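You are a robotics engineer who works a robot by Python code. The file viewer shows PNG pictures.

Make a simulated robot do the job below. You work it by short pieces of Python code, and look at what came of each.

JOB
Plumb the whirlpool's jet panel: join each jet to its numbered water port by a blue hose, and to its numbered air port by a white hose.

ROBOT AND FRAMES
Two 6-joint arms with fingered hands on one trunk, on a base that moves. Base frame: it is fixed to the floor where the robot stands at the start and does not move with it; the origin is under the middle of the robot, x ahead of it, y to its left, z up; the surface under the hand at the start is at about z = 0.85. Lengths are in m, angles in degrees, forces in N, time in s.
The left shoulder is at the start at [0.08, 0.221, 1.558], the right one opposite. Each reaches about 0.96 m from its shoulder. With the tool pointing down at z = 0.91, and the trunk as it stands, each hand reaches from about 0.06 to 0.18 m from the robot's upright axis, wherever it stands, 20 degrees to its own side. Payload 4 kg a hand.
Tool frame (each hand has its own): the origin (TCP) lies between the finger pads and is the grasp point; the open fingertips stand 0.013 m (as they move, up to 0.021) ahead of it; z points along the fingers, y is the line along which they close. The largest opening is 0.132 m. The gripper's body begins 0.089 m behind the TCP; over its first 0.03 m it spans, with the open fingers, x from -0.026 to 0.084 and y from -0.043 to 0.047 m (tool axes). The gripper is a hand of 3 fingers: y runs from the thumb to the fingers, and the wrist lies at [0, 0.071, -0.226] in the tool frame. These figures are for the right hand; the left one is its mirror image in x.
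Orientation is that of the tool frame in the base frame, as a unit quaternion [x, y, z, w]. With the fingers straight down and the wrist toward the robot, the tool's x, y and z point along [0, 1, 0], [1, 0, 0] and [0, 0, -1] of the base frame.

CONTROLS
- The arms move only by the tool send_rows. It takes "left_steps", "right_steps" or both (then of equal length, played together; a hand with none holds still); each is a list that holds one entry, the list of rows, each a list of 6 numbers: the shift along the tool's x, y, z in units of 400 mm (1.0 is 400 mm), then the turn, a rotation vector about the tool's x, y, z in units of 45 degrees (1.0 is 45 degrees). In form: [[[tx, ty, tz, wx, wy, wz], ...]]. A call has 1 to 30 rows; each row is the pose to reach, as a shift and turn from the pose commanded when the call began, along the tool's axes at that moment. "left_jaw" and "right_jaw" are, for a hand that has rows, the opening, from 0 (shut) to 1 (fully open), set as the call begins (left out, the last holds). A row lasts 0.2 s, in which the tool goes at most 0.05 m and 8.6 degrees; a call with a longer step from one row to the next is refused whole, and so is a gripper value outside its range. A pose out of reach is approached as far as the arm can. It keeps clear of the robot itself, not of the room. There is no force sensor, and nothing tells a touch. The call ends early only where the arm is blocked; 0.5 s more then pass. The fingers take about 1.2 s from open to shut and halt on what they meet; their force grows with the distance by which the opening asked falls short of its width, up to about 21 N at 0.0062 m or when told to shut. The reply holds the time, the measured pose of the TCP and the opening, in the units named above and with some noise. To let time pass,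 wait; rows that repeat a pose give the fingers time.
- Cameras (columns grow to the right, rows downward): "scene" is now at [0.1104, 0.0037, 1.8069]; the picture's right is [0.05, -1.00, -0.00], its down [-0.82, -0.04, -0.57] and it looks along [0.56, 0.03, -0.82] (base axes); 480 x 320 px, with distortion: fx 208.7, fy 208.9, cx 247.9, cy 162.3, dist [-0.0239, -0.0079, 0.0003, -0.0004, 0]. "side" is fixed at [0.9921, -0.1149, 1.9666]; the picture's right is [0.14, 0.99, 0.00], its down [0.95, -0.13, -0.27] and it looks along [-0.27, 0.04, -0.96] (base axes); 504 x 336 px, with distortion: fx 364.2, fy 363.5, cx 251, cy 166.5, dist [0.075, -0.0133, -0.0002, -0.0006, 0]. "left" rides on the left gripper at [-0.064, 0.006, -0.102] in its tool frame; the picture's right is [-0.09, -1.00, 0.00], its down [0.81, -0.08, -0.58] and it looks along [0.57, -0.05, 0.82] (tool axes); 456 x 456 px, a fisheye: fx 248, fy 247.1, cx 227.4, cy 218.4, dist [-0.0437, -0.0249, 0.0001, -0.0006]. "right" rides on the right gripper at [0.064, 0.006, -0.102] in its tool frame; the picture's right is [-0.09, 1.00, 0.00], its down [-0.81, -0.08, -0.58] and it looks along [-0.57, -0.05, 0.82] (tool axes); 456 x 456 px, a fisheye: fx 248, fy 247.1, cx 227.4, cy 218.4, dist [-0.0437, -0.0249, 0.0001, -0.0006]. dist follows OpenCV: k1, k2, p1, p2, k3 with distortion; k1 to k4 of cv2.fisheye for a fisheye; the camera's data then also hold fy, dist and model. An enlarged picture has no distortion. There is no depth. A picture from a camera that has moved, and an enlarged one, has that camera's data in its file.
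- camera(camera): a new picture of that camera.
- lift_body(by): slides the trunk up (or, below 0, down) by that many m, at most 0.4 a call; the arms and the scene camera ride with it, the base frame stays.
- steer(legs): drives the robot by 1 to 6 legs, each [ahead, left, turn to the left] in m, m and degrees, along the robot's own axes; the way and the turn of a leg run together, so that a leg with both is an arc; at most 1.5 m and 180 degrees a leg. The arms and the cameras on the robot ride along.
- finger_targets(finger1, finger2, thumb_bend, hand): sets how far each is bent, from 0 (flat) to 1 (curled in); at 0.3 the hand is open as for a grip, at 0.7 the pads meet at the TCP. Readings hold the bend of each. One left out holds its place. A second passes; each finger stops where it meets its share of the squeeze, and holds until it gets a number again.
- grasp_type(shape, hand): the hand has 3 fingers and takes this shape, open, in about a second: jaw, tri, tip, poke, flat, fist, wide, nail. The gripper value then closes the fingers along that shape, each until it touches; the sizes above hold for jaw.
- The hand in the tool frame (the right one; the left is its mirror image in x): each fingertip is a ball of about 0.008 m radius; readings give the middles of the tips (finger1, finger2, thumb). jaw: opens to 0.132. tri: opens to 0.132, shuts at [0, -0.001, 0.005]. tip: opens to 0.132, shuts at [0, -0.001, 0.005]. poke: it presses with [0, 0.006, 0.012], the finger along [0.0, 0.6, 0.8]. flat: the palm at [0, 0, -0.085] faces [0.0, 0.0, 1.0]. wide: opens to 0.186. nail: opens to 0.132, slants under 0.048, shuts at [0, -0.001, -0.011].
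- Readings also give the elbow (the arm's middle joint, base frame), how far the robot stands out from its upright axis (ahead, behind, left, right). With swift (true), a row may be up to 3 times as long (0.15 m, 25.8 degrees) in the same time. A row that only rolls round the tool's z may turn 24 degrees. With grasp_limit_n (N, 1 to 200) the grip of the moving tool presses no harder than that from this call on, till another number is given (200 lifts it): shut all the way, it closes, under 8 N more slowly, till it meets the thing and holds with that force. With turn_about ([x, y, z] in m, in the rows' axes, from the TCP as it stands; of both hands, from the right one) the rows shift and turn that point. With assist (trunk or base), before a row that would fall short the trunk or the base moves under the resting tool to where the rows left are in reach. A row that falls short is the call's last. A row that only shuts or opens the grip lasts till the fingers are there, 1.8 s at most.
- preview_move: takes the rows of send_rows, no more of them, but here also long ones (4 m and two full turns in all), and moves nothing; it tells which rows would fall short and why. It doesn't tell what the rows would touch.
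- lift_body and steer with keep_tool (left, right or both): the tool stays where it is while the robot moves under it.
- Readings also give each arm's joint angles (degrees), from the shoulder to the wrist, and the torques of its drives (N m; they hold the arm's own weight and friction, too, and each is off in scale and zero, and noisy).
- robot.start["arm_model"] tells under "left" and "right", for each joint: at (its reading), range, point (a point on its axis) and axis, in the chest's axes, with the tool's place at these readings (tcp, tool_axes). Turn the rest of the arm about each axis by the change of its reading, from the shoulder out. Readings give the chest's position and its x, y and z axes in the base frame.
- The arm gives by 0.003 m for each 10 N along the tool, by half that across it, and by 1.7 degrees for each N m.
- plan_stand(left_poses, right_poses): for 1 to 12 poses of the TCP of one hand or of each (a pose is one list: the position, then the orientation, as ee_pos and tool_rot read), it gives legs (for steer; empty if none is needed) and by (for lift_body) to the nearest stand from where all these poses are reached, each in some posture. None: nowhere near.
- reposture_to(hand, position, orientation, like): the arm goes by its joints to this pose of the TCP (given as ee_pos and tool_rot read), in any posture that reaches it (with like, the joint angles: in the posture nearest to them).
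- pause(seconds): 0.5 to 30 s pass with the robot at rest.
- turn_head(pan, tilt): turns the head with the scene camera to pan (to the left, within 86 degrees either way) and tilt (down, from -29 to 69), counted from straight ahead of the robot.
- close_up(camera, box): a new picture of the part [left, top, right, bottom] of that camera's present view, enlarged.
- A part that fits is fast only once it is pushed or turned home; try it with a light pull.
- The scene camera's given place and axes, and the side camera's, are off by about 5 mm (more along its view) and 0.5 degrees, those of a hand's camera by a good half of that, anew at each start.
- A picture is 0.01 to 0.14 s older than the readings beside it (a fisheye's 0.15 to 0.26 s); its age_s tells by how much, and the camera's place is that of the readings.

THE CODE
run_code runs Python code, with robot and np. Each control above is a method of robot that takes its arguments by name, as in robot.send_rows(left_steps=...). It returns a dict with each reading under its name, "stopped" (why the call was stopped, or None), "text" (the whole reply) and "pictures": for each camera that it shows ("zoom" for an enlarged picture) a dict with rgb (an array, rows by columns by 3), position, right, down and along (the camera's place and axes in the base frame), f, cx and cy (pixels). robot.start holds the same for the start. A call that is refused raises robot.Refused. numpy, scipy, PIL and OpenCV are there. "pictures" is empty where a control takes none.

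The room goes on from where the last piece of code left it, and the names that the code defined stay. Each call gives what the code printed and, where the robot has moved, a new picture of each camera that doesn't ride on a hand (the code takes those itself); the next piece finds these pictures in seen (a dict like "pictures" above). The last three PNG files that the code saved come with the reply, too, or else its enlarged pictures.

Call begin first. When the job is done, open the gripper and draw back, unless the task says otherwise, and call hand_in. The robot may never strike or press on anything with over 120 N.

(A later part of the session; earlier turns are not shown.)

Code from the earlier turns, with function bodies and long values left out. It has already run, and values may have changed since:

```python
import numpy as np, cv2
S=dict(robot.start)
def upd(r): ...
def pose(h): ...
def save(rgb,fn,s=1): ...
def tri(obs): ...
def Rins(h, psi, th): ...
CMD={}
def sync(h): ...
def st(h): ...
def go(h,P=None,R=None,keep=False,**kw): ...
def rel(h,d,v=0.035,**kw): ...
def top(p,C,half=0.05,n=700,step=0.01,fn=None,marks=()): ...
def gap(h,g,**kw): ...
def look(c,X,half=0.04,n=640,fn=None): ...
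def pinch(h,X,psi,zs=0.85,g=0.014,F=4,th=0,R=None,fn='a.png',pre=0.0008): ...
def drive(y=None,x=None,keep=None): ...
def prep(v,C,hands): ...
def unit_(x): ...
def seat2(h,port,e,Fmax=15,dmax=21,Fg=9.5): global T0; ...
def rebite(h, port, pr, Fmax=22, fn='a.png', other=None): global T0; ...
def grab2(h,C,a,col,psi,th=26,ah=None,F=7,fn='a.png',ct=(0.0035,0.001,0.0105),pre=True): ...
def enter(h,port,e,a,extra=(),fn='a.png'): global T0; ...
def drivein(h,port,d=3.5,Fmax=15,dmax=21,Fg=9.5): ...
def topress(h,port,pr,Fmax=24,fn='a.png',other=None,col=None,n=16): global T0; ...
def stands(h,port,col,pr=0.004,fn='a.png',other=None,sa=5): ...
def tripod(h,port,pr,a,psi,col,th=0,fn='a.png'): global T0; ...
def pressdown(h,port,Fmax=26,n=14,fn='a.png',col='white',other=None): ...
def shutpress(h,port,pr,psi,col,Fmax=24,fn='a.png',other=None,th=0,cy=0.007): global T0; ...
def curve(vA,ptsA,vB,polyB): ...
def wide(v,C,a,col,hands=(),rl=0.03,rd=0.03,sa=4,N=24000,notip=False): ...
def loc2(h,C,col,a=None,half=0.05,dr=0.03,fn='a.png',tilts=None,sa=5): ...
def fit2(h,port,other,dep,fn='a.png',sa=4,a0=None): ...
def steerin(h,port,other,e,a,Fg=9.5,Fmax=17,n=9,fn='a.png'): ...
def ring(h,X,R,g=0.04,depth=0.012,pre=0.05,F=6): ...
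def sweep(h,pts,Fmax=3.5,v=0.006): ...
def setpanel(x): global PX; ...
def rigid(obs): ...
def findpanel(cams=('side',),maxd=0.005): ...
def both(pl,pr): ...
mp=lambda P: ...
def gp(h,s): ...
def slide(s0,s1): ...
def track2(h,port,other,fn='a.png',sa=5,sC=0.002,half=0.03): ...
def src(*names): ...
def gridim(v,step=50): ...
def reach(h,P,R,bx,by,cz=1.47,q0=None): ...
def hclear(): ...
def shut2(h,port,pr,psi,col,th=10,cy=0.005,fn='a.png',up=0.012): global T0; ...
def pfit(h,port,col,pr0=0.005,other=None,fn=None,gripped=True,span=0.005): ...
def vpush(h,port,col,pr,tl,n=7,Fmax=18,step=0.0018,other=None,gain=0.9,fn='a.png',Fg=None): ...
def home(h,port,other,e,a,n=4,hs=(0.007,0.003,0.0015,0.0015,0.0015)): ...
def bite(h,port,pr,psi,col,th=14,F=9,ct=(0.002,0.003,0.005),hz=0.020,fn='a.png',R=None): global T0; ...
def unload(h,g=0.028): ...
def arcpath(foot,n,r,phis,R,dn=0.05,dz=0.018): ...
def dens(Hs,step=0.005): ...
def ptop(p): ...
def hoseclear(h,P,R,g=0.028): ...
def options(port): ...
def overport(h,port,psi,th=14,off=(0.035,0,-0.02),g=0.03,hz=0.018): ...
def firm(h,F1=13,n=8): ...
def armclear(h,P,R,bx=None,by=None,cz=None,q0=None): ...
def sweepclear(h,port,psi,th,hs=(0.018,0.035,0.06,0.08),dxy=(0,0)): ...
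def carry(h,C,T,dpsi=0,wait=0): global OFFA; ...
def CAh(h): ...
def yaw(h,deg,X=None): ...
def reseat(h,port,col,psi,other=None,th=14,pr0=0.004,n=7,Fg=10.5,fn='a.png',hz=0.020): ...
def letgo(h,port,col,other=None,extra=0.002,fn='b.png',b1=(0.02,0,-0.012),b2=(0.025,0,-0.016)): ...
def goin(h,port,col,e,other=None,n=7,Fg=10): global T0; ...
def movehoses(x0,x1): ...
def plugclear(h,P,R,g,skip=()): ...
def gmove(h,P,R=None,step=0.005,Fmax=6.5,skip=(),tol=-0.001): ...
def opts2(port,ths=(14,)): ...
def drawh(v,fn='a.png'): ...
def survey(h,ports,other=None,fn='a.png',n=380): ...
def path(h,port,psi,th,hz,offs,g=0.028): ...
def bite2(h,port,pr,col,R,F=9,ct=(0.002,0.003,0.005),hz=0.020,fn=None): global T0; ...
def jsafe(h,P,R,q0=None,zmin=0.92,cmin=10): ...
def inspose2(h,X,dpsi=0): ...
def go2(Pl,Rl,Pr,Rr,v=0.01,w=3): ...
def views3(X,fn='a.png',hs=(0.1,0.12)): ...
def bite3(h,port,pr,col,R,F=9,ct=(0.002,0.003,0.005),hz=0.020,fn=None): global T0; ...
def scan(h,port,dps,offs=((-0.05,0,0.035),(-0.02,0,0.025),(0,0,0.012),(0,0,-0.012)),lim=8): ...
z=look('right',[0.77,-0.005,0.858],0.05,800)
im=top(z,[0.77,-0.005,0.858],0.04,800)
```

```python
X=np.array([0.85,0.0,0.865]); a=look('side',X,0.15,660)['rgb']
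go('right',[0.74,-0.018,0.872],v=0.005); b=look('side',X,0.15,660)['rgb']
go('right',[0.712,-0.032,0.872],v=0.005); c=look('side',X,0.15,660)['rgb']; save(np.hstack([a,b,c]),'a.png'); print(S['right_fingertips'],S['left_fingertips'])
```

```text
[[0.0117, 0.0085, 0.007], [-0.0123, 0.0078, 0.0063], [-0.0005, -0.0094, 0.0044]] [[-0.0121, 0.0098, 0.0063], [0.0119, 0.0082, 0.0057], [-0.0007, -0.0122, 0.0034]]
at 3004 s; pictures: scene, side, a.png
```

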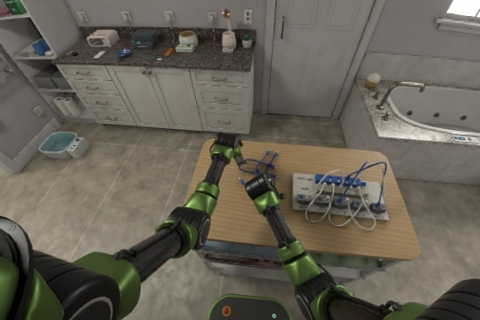

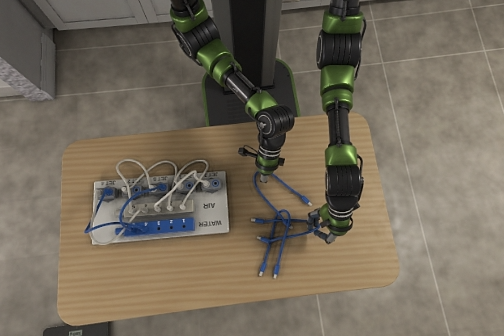

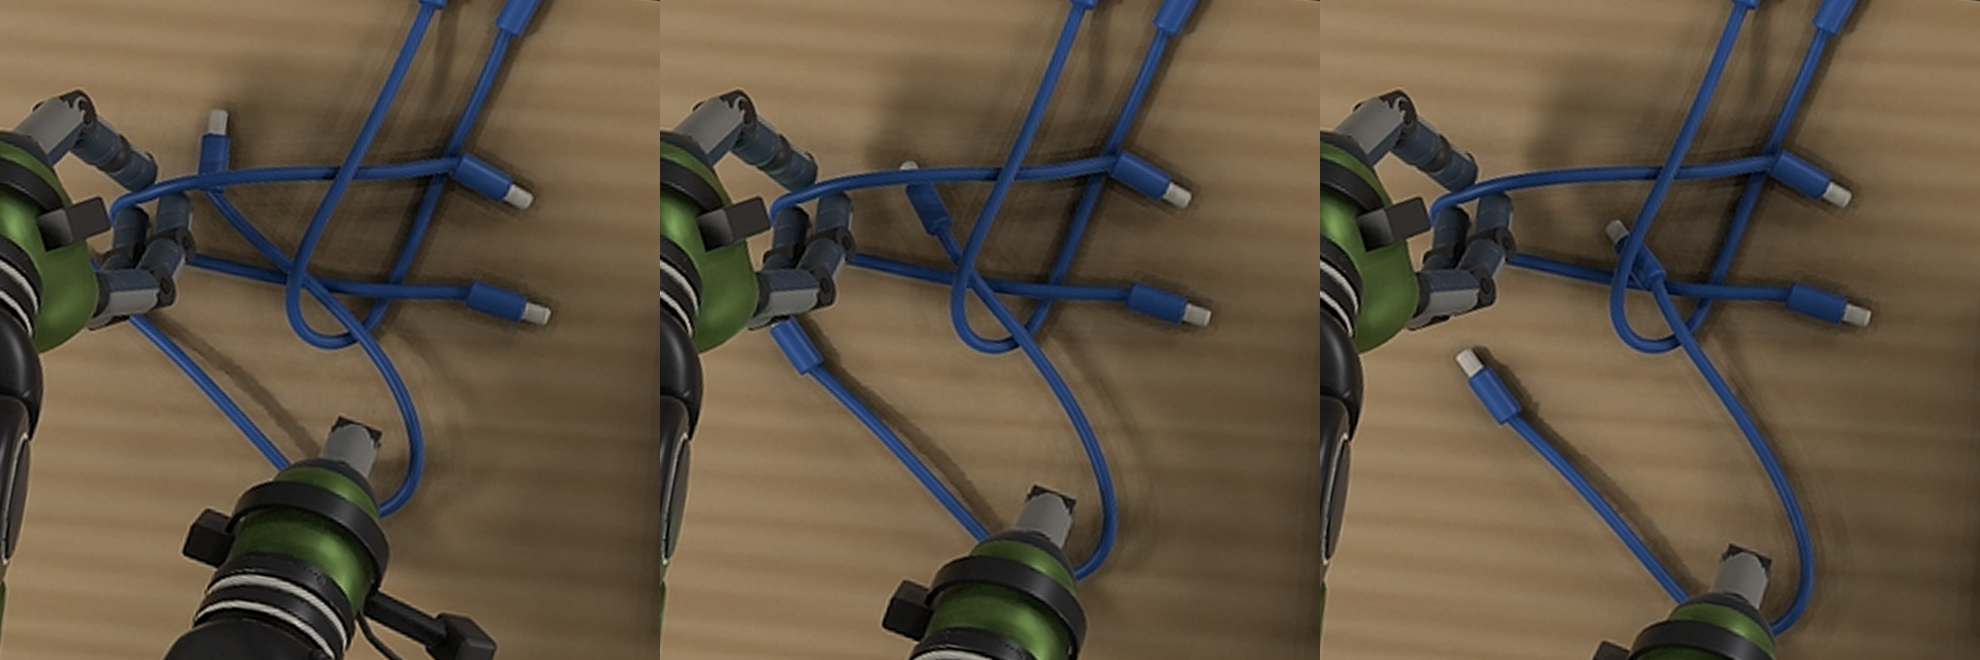

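```python
go('right',[0.69,-0.043,0.885],v=0.004); a=look('side',X,0.15,660)['rgb']
go('right',[0.665,-0.052,0.895],v=0.004); b=look('side',X,0.15,660)['rgb']
go('right',[0.64,-0.055,0.895],v=0.004); c=look('side',X,0.15,660)['rgb']; save(np.hstack([a,b,c]),'a.png'); print(S['right_fingertips'],S['left_fingertips'])
```

```text
[[0.0117, 0.0085, 0.007], [-0.0123, 0.0078, 0.0063], [-0.0005, -0.0094, 0.0044]] [[-0.0121, 0.0098, 0.0063], [0.0119, 0.0082, 0.0057], [-0.0007, -0.0122, 0.0034]]
at 3011 s; pictures: scene, side, a.png
```

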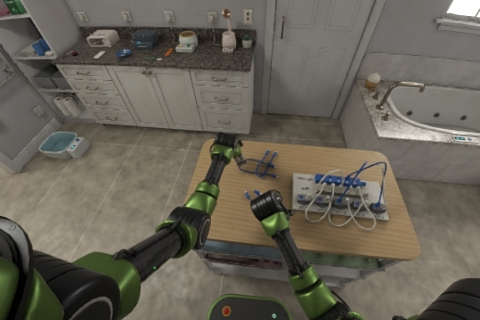

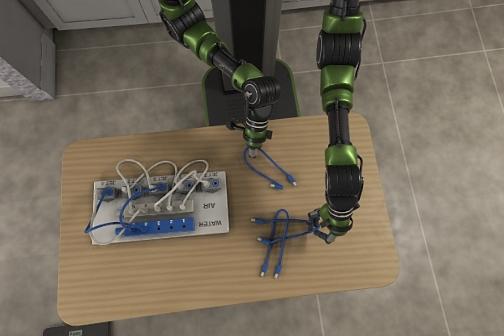

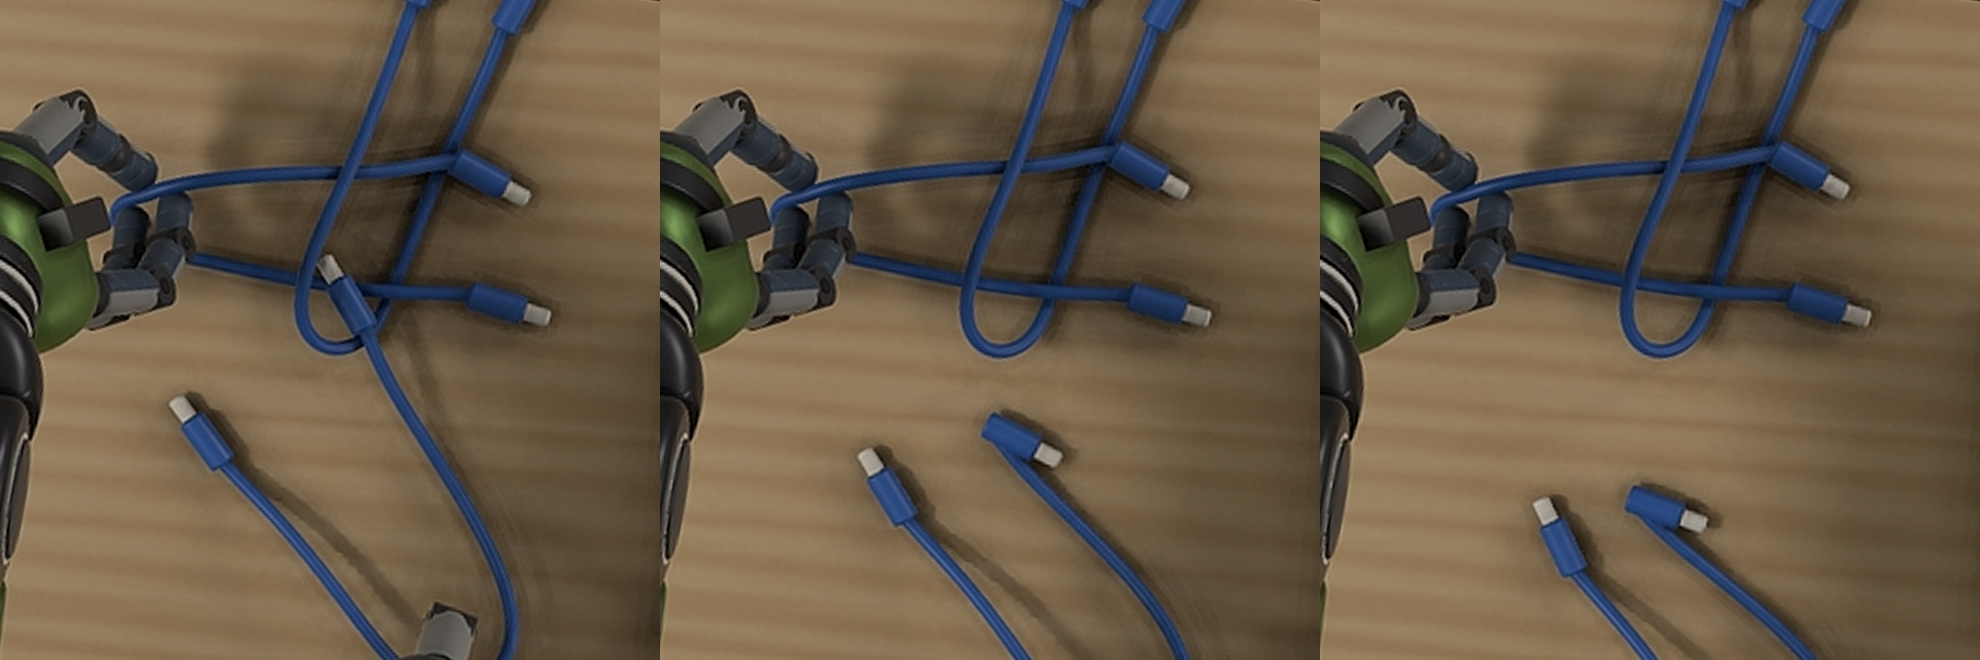

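```python
go('right',[0.64,-0.055,0.869],v=0.005); gap('right',0.022); upd(robot.pause(seconds=0.6)); rel('right',[0,0,0.03],v=0.01); go('right',[0.62,-0.10,0.99],Rins('right',225,25),v=0.03)
X=np.array([0.90,0.03,0.90])
go('left',[0.913,0.085,0.94],Rins('left',106,0),v=0.005,w=2); a=look('scene',X,0.15,660)['rgb']
go('left',[0.913,0.085,0.985],Rins('left',106,-15),v=0.005,w=2); b=look('scene',X,0.15,660)['rgb']; c=look('right',X,0.15,660)['rgb']
save(np.hstack([a,b,c]),'a.png'); print(S['left_fingertips']); look('side',X,0.17,700,'b.png')
```

```text
[[-0.0121, 0.0098, 0.0063], [0.0119, 0.0082, 0.0057], [-0.0006, -0.0112, 0.0046]]
at 3025 s; pictures: scene, side, a.png, b.png
```

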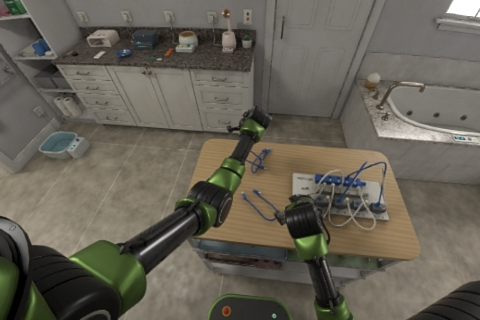

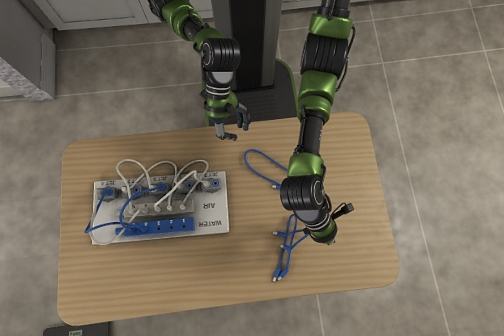

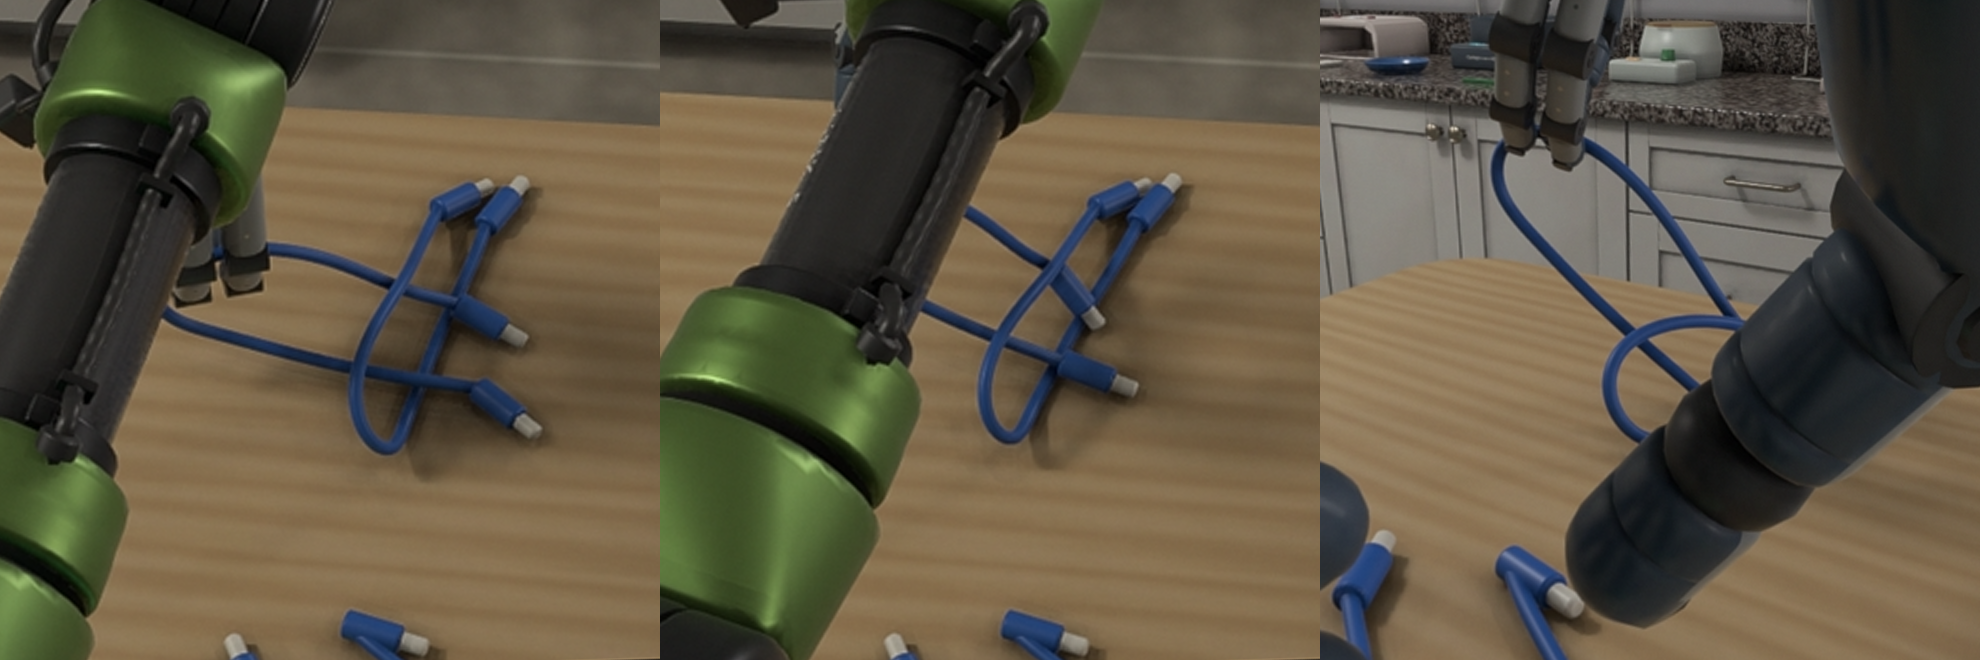

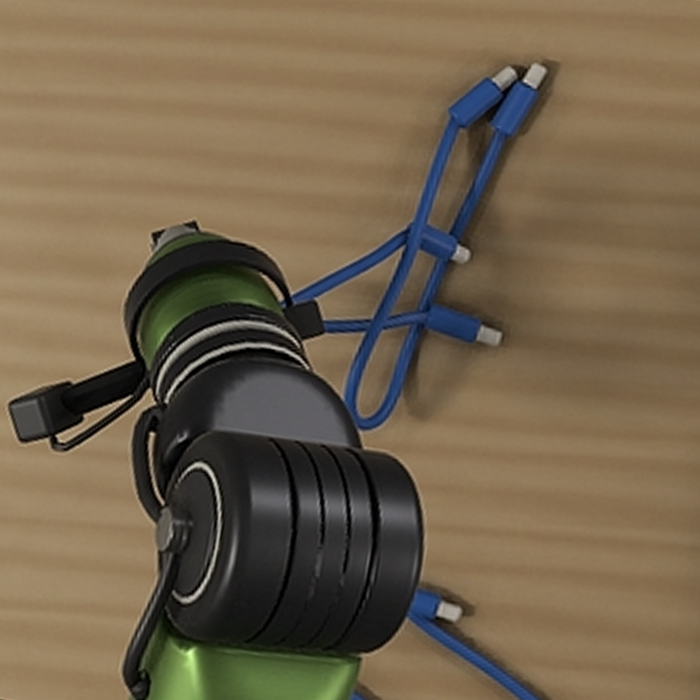

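```python
go('right',[0.62,-0.12,0.99],Rins('right',232,25),v=0.03); gap('right',0.08)
go('left',[0.913,0.105,1.005],Rins('left',108,-17),v=0.004,w=2); a=look('right',X,0.13,660)['rgb']; a2=look('side',X,0.15,660)['rgb']
go('left',[0.913,0.135,1.02],Rins('left',110,-17),v=0.004,w=2); b=look('right',X,0.13,660)['rgb']; b2=look('side',X,0.15,660)['rgb']
save(np.vstack([np.hstack([a,b]),np.hstack([a2,b2])]),'a.png'); print(S['left_fingertips'])
```

```text
[[-0.0121, 0.0098, 0.0063], [0.0119, 0.0082, 0.0057], [-0.0006, -0.0112, 0.0046]]
at 3032 s; pictures: scene, side, a.png
```

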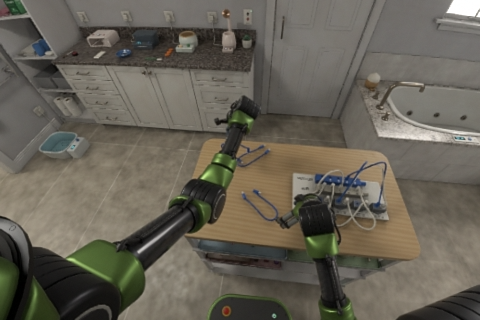

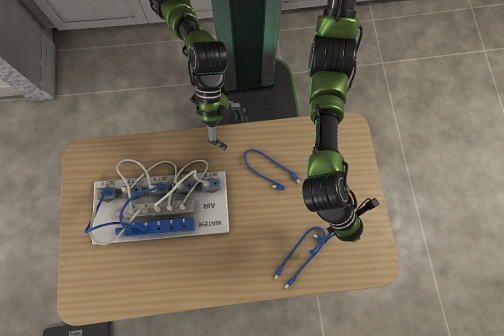

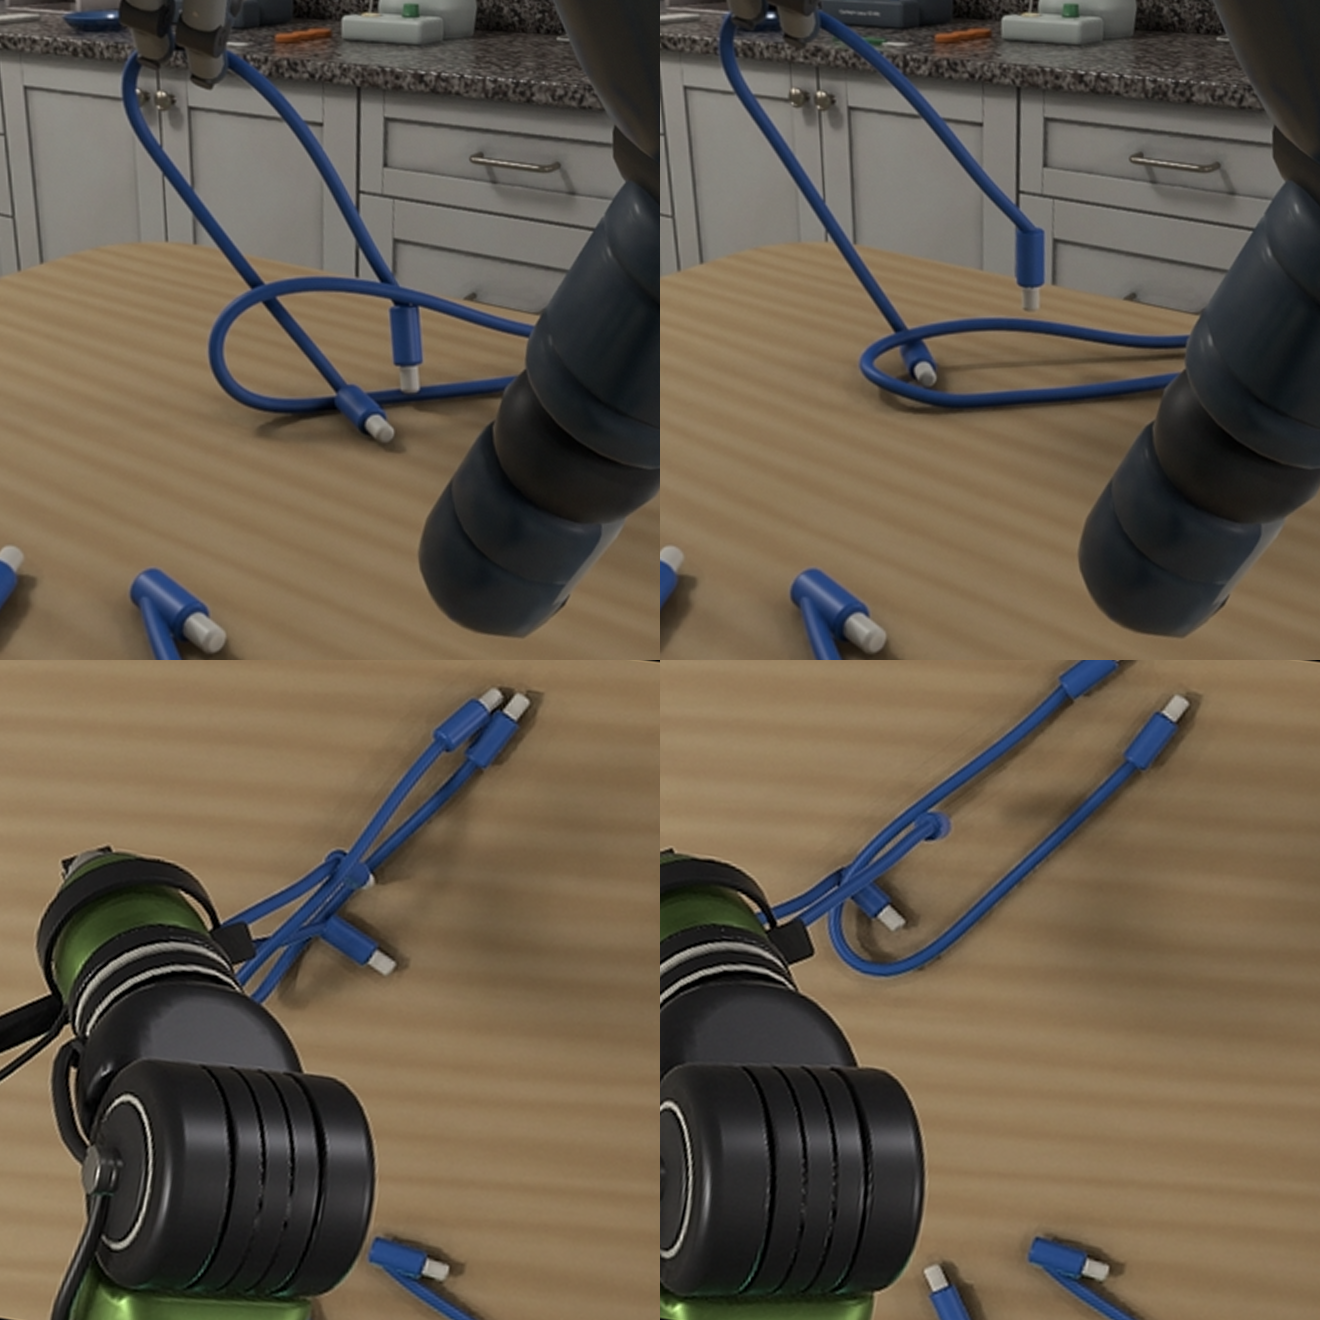

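```python
go('left',[0.905,0.14,1.045],Rins('left',110,-17),v=0.004,w=2); a=look('right',X+[0,0.04,0],0.13,660)['rgb']
go('left',[0.895,0.145,1.075],Rins('left',112,-15),v=0.004,w=2); upd(robot.pause(seconds=0.7)); b=look('right',X+[0,0.04,0],0.13,660)['rgb']; b2=look('side',X+[0.03,0.02,0],0.17,660)['rgb']
save(np.hstack([a,b,b2]),'a.png'); print(S['left_fingertips'])
```

```text
[[-0.0121, 0.0098, 0.0063], [0.0119, 0.0082, 0.0057], [-0.0006, -0.0112, 0.0046]]
at 3038 s; pictures: scene, side, a.png
```

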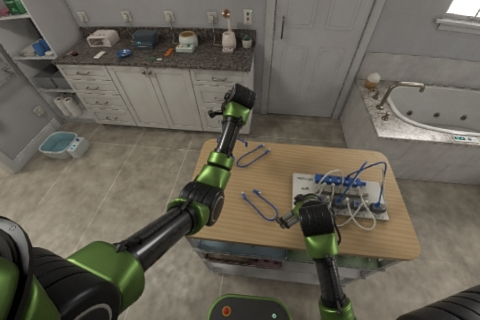

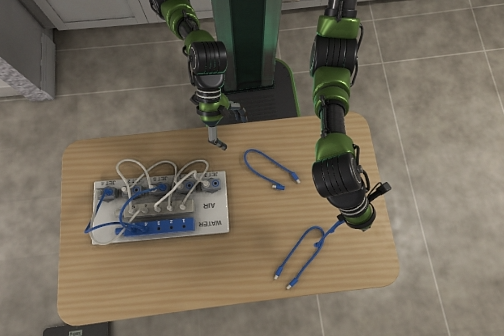

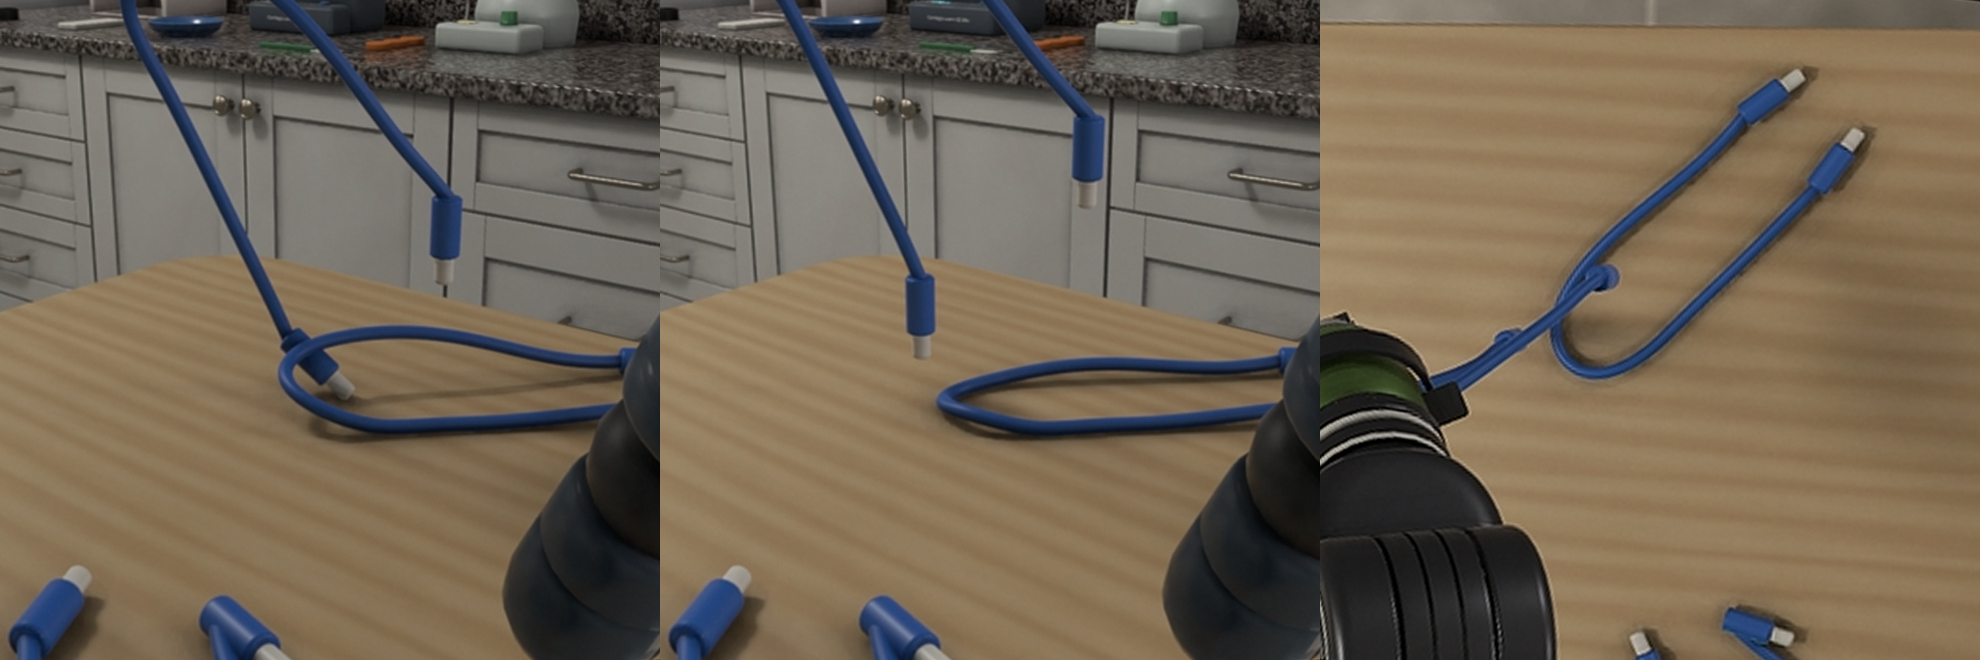

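```python
go('left',[0.80,0.185,1.045],Rins('left',140,-10),v=0.01,w=3)
go('left',[0.74,0.19,0.965],Rins('left',170,0),v=0.008,w=3)
go('left',[0.68,0.175,0.90],Rins('left',188,5),v=0.008,w=3)
go('left',[0.66,0.17,0.872],Rins('left',190,0),v=0.005,w=3); print(S['left_fingertips'])
gap('left',0.022); upd(robot.pause(seconds=0.6)); rel('left',[0,0,0.035],v=0.01); go('left',[0.66,0.25,1.0],Rins('left',160,20),v=0.03)
go('right',[0.58,-0.20,1.0],Rins('right',232,25),v=0.03)
z=look('side',[0.82,0.06,0.853],0.26,1100); top(z,[0.82,0.06,0.853],0.25,1100,step=0.02,fn='a.png')
```

```text
Traceback (most recent call last):
  File "code426", line 4, in <module>
    go('left',[0.66,0.17,0.872],Rins('left',190,0),v=0.005,w=3); print(S['left_fingertips'])
    ~~^^^^^^^^^^^^^^^^^^^^^^^^^^^^^^^^^^^^^^^^^^^^^^^^^^^^^^^^^
  File "code17", line 5, in go
    return _go(h,P,R,**kw)
  File "code10", line 7, in go
    if not ok: raise Short('model says unreachable %s'%q.round())
               ^^^^^^^^^^^^^^^^^^^^^^^^^^^^^^^^^^^^^^^^^^^^^^^^^^
Short: model says unreachable [ -15.    8.    0.   95.  -40. -115.  -78.]
at 3047 s; pictures: scene, side
```

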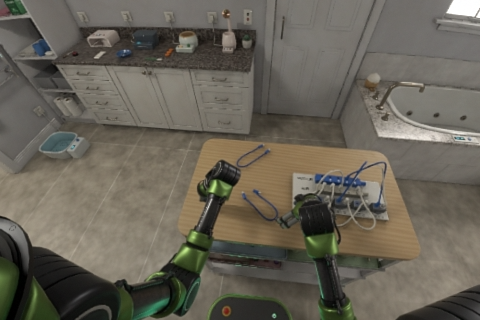

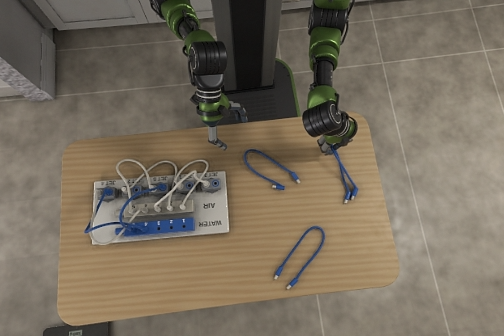

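```python
go('left',[0.675,0.17,0.878],Rins('left',186,7),v=0.005,w=3); print(S['left_fingertips'])
gap('left',0.022); upd(robot.pause(seconds=0.6)); rel('left',[0,0,0.04],v=0.01); go('left',[0.64,0.27,1.0],Rins('left',160,20),v=0.03)
go('right',[0.58,-0.20,1.0],Rins('right',232,25),v=0.03)
z=look('side',[0.82,0.06,0.853],0.26,1100); top(z,[0.82,0.06,0.853],0.25,1100,step=0.02,fn='a.png')
```

```text
[[-0.0121, 0.0098, 0.0063], [0.0119, 0.0082, 0.0057], [-0.0006, -0.0112, 0.0046]]
at 3055 s; pictures: scene, side, a.png
```

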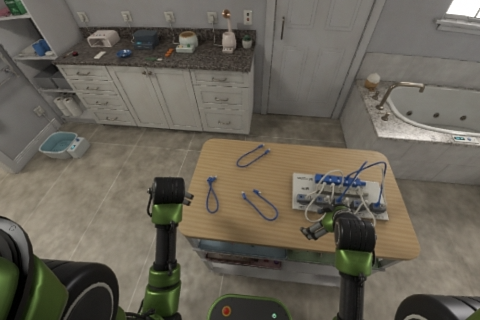

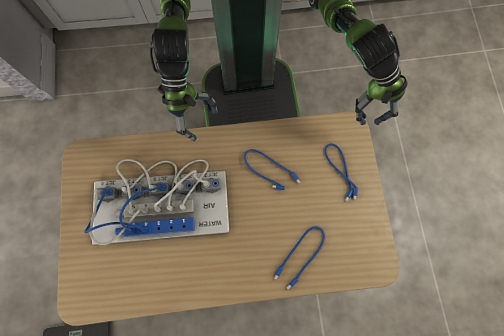

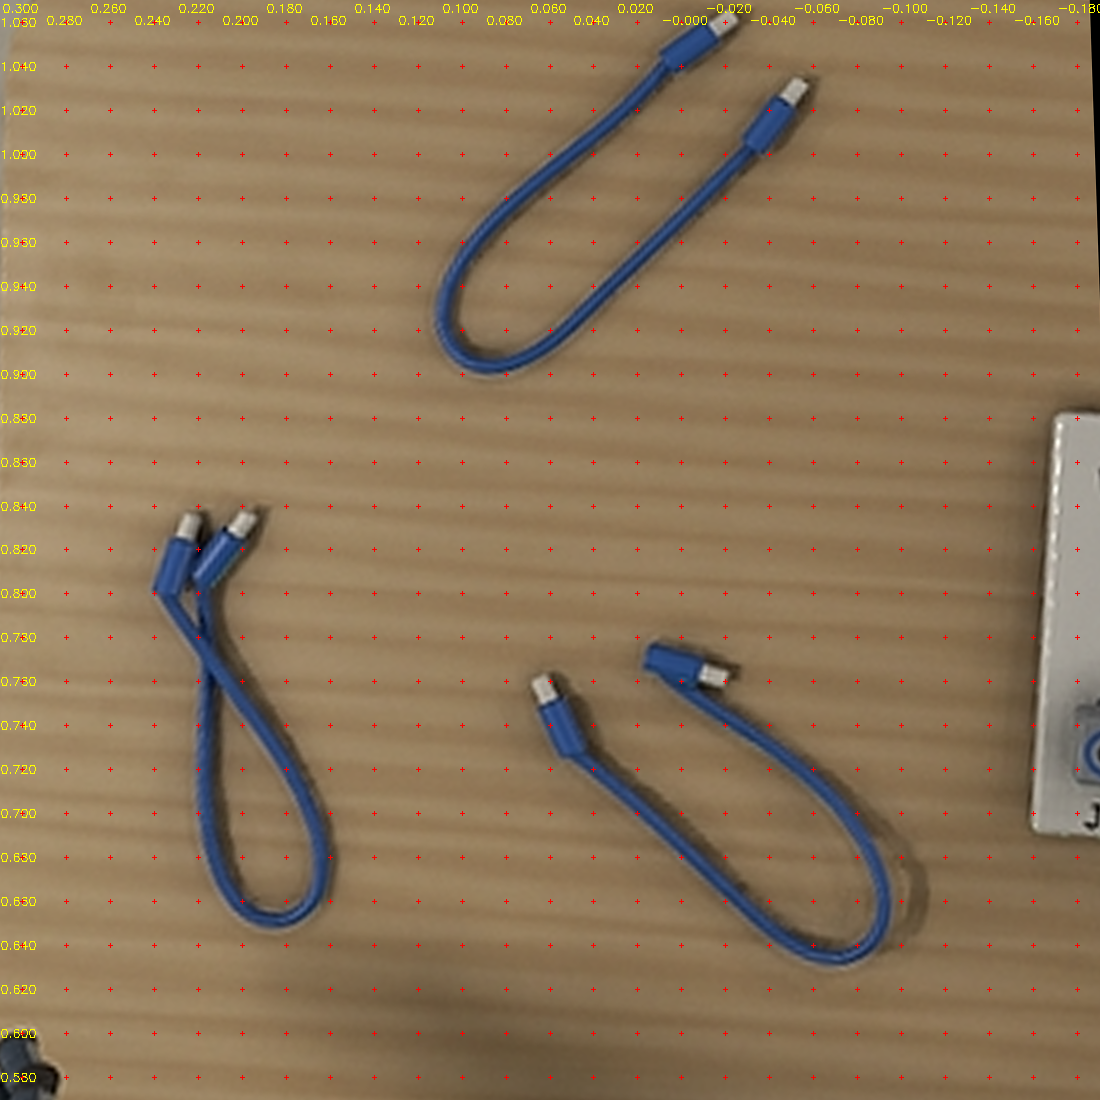

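```python
print(reach('right',[0.692,0.009,0.8635],Rins('right',227,0),0.18,-0.008,1.43,q0=[-30,10,0,90,-30,-80,-110]))
gap('right',0.03,grasp_limit_n=10)
go('right',[0.64,-0.06,0.97],Rins('right',228,12),v=0.04); go('right',[0.688,0.004,0.925],Rins('right',227,0),v=0.03); st('right'); upd(robot.pause(seconds=0.5))
z=look('right',[0.705,0.022,0.853],0.06,900); top(z,[0.705,0.022,0.8535],0.045,900,fn='a.png')
```

```text
(array([ -37.,   15.,    0.,   83.,  -39.,  -90., -103.]), np.float64(0.0), 25)
right P [0.6832 0.0053 0.9227] err [-4.8  1.3 -2.3] rot [-0.1 -0.   0.1] q [-37.3, 13.9, 0.0, 95.1, -39.9, -98.2, -109.6] gap 0.0297
at 3060 s; pictures: scene, side, a.png
```

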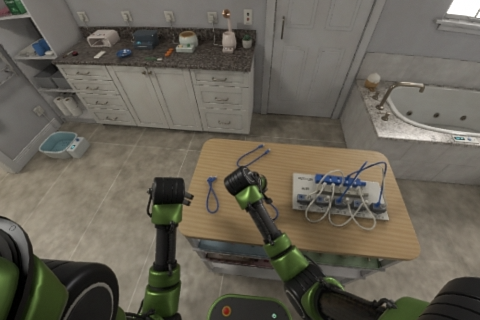

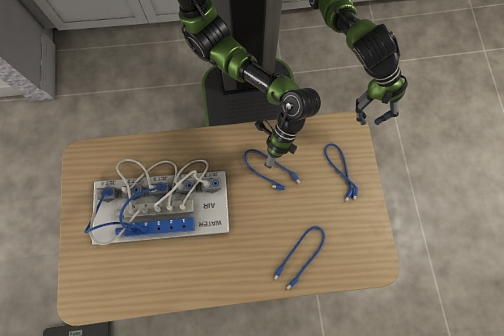

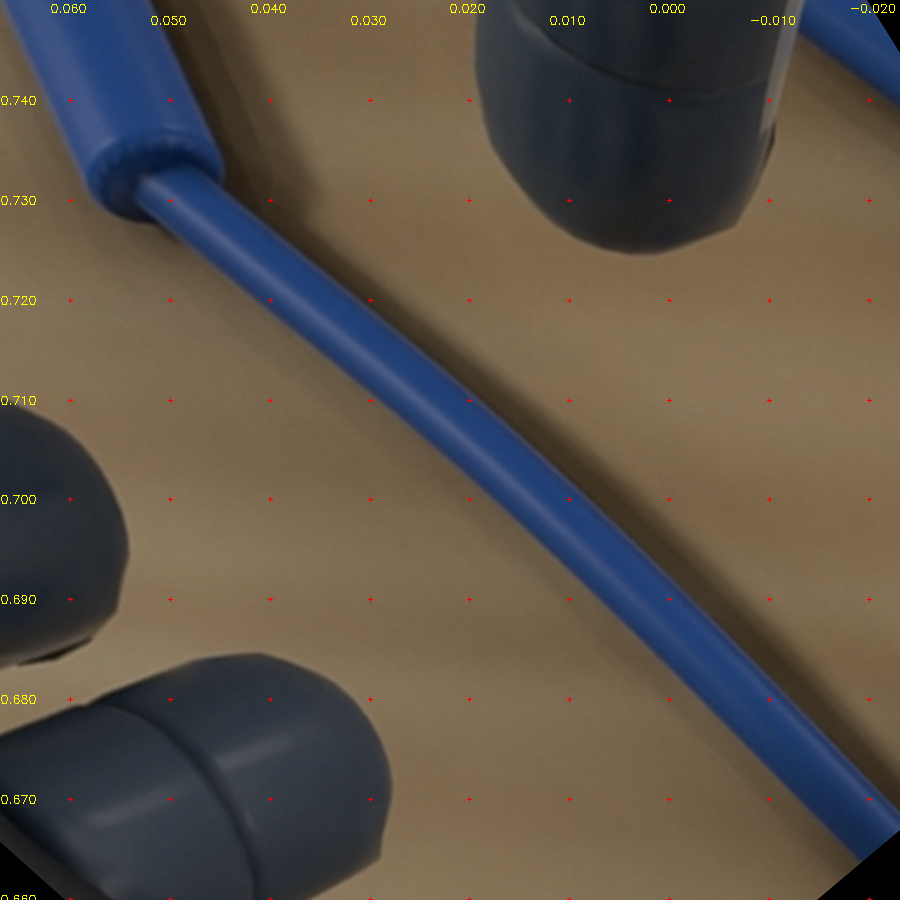

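```python
pinch('right',(0.6978,0.0095),228,g=0.015,pre=0.0015); st('right')
```

```text
[0.6974 0.0112 0.8659] [[0.0119, 0.006, 0.0061], [-0.0119, 0.0038, 0.0055], [0.0007, -0.0149, 0.0047]]
[0.6992 0.0103 0.8655] [[0.0114, 0.0077, 0.0056], [-0.0114, 0.0063, 0.0059], [0.0, -0.0123, 0.0055]]
0.0 [[0.0114, 0.0077, 0.0056], [-0.0114, 0.0063, 0.0059], [0.0, -0.0123, 0.0055]]
right P [0.6984 0.0106 0.8787] err [ 0.95  0.68 -1.8 ] rot [ 0.  -0.1  0.3] q [-36.7, 15.0, 0.0, 86.1, -39.1, -91.2, -105.8] gap 0.0
at 3074 s; pictures: scene, side, a.png
```

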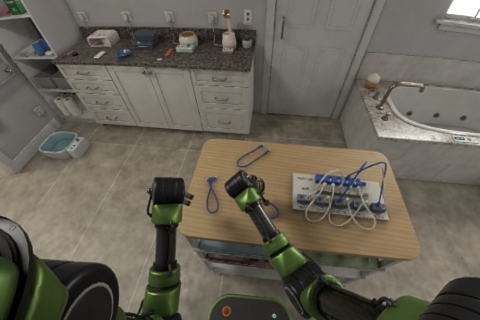

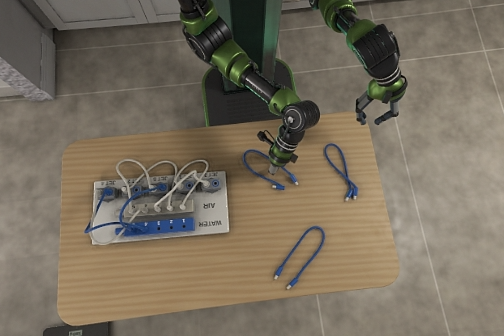

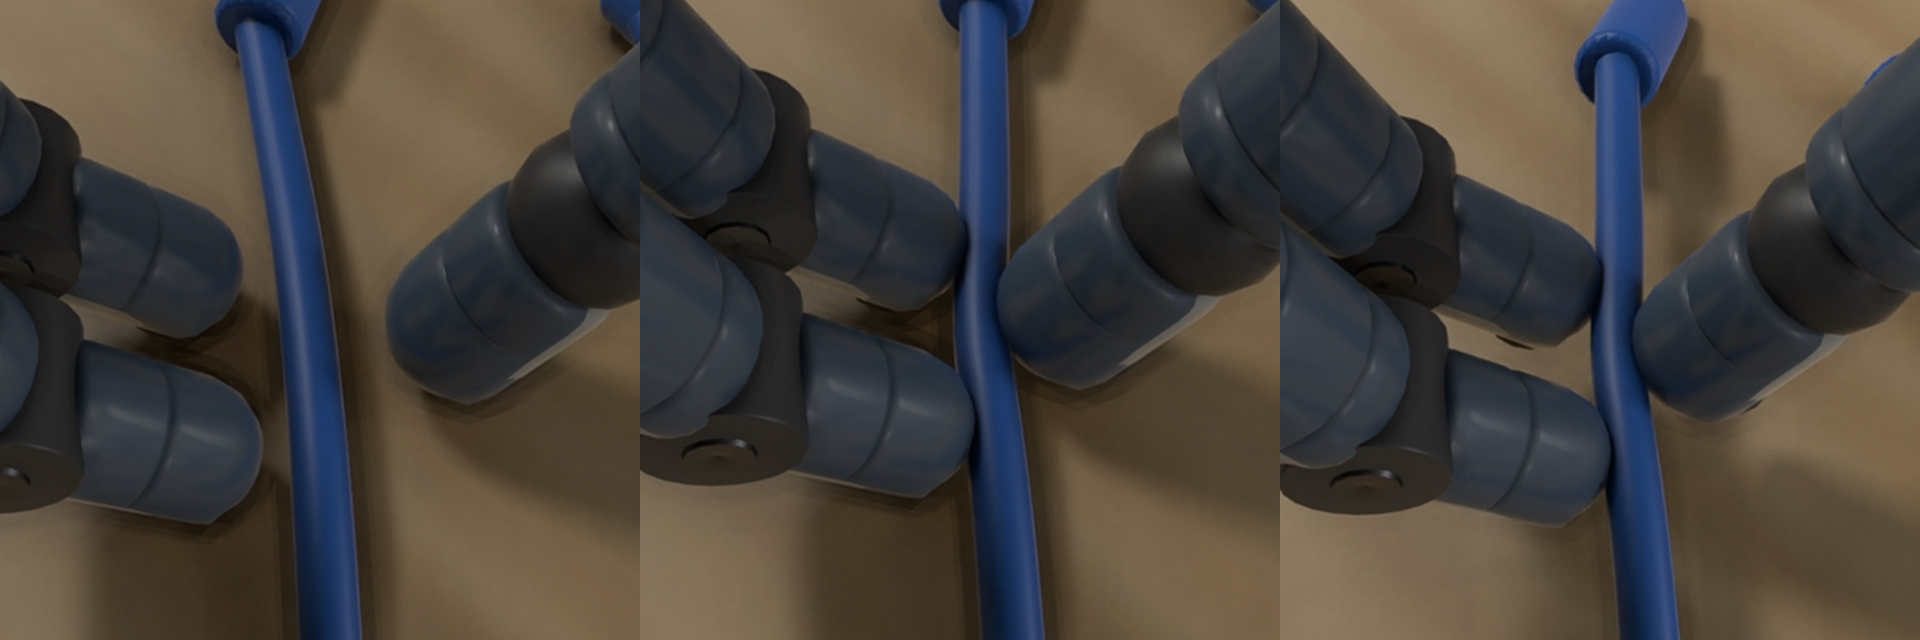

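```python
go('right',[0.725,0.0,0.95],Rins('right',228,7),v=0.012,w=3)
go('right',[0.78,-0.02,1.06],Rins('right',226,20),v=0.012,w=3)
go('right',[0.86,-0.04,1.215],Rins('right',224,33),v=0.012,w=3); print(S['right_fingertips']); st('right')
gap('left',0.034,grasp_limit_n=10)
go('left',[0.74,0.33,1.03],Rins('left',150,15),v=0.04)
jsafe('left',[0.82,0.33,1.04],Rins('left',35,15),q0=[15,35,0,60,30,-70,120])
X=np.array([0.86,-0.04,1.07]); V1=look('side',X,0.18,660); V3=look('scene',X,0.18,660); V2=look('left',X,0.18,660); save(np.hstack([gridim(V1),gridim(V2),gridim(V3)]),'a.png')
```

```text
[[0.0114, 0.0077, 0.0056], [-0.0114, 0.0063, 0.0059], [0.0, -0.0123, 0.0055]]
right P [ 0.8609 -0.0378  1.2153] err [0.9 2.2 0.3] rot [-0.2 -0.  -0.2] q [-18.7, 36.4, 0.0, 107.8, -24.2, -97.9, -116.8] gap 0.0
jgo [  20.   40.    0.   71.   45. -107.  126.] n 45 low 0.987 box [0.7495 0.2901 1.0245] [0.9236 0.3837 1.0835]
jsafe {'B4': 661, 'W3': 481, 'W4': 652, 'L5': 642, 'L2': 583, 'L1': 505, 'B5': 609, 'plug': 483} 0.271
left P [0.8216 0.3295 1.0407] err [ 1.6 -0.5  0.7] rot [ 0.2  0.1 -0.1] q [20.1, 39.9, 0.0, 72.5, 44.7, -107.9, 126.4] gap 0.0341
at 3096 s; pictures: scene, side, a.png
```

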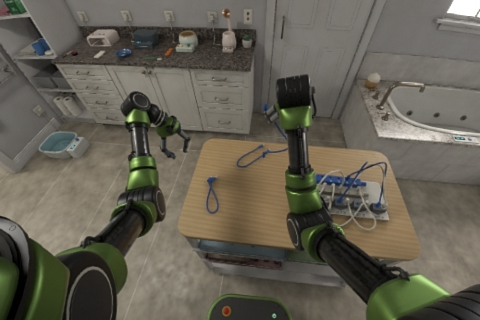

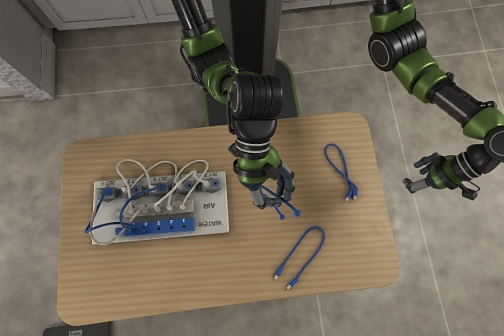

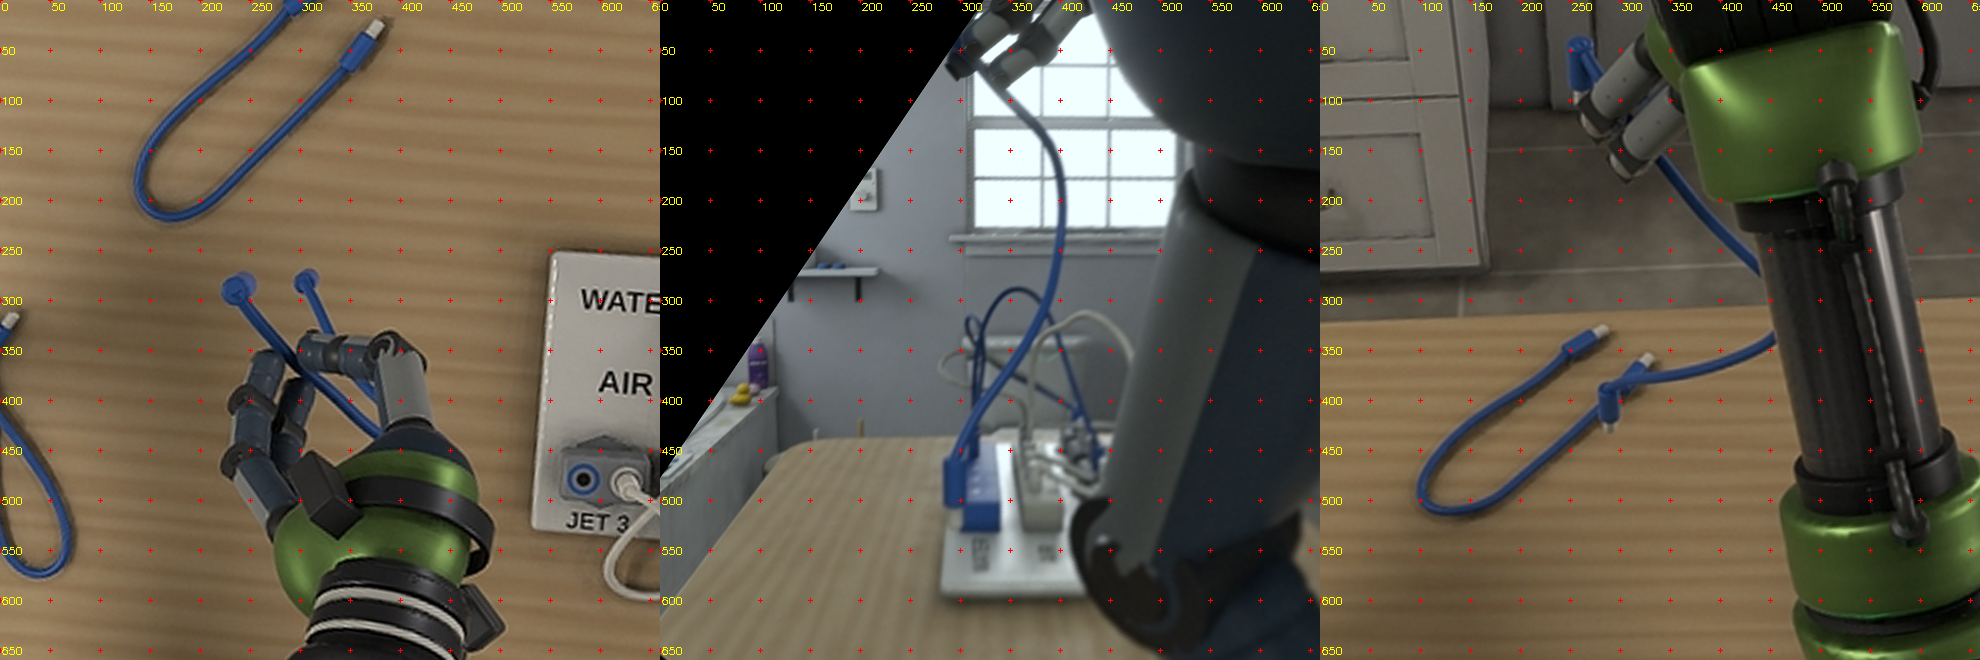

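```python
CA,res=tri([(V1,(307,281)),(V2,(294,482)),(V3,(288,402))]); OFFA=CA-pose('right')[0]; print(CA,res*1000,OFFA)
carry('right',CAh('right'),[0.895,0.12,1.0],0,0); st('right')
drive(-0.44,0.187); st('right'); st('left'); print(CAh('right'))
T=np.array([0.892,-0.335,0.995]); carry('right',CAh('right'),T,0,2)
psi=42; Rg=Rins('left',psi,25); u=np.array([np.cos(np.radians(psi)),np.sin(np.radians(psi)),0])
for P in (T+u*0.045+[0,0,0.012],T+u*0.028,T+[0,0,0.01]): print(armclear('left',P,Rg,q0=S['left_joint angles']),min(hoseclear('left',P,Rg,0.034).values()))
look('side',[0.83,-0.33,0.98],0.2,900,'b.png')
```

```text
[ 0.8783 -0.0184  0.9908] [1.8465 2.2769 2.0336] [ 0.017   0.018  -0.2249]
right P [0.8762 0.0989 1.2254] err [-1.8055 -3.0654  0.4918] rot [0. 0. 0.] q [-31.7, 45.3, 0.0, 91.6, -33.1, -95.3, -105.9] gap 0.0
drive None [0.1913, -0.4338, 0.5]
right P [ 0.8854 -0.3202  1.224 ] err [0. 0. 0.] rot [0. 0. 0.] q [-31.5, 45.3, 0.0, 91.6, -32.4, -95.1, -106.1] gap 0.0
left P [ 0.8292 -0.0893  1.0401] err [0. 0. 0.] rot [0. 0. 0.] q [20.1, 39.9, 0.0, 72.5, 44.7, -107.8, 126.3] gap 0.0341
[ 0.9024 -0.3022  0.9991]
(array([  1.,  59.,   0.,  29.,  46., -78., 133.]), np.float64(0.0), 27, {'B4': 290, 'W3': 150, 'W4': 298, 'L5': 332, 'L2': 290, 'L1': 277, 'B5': 212}, array([ 0.61, -0.2 ,  1.27])) 102
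(array([  0.,  54.,   0.,  36.,  45., -80., 136.]), np.float64(0.0), 34, {'B4': 271, 'W3': 126, 'W4': 278, 'L5': 309, 'L2': 269, 'L1': 256, 'B5': 192}, array([ 0.59, -0.21,  1.24])) 86
(array([ -1.,  47.,   0.,  50.,  44., -84., 142.]), np.float64(0.0), 30, {'B4': 257, 'W3': 110, 'W4': 264, 'L5': 288, 'L2': 257, 'L1': 246, 'B5': 176}, array([ 0.57, -0.21,  1.2 ])) 60
at 3107 s; pictures: scene, side, b.png
```

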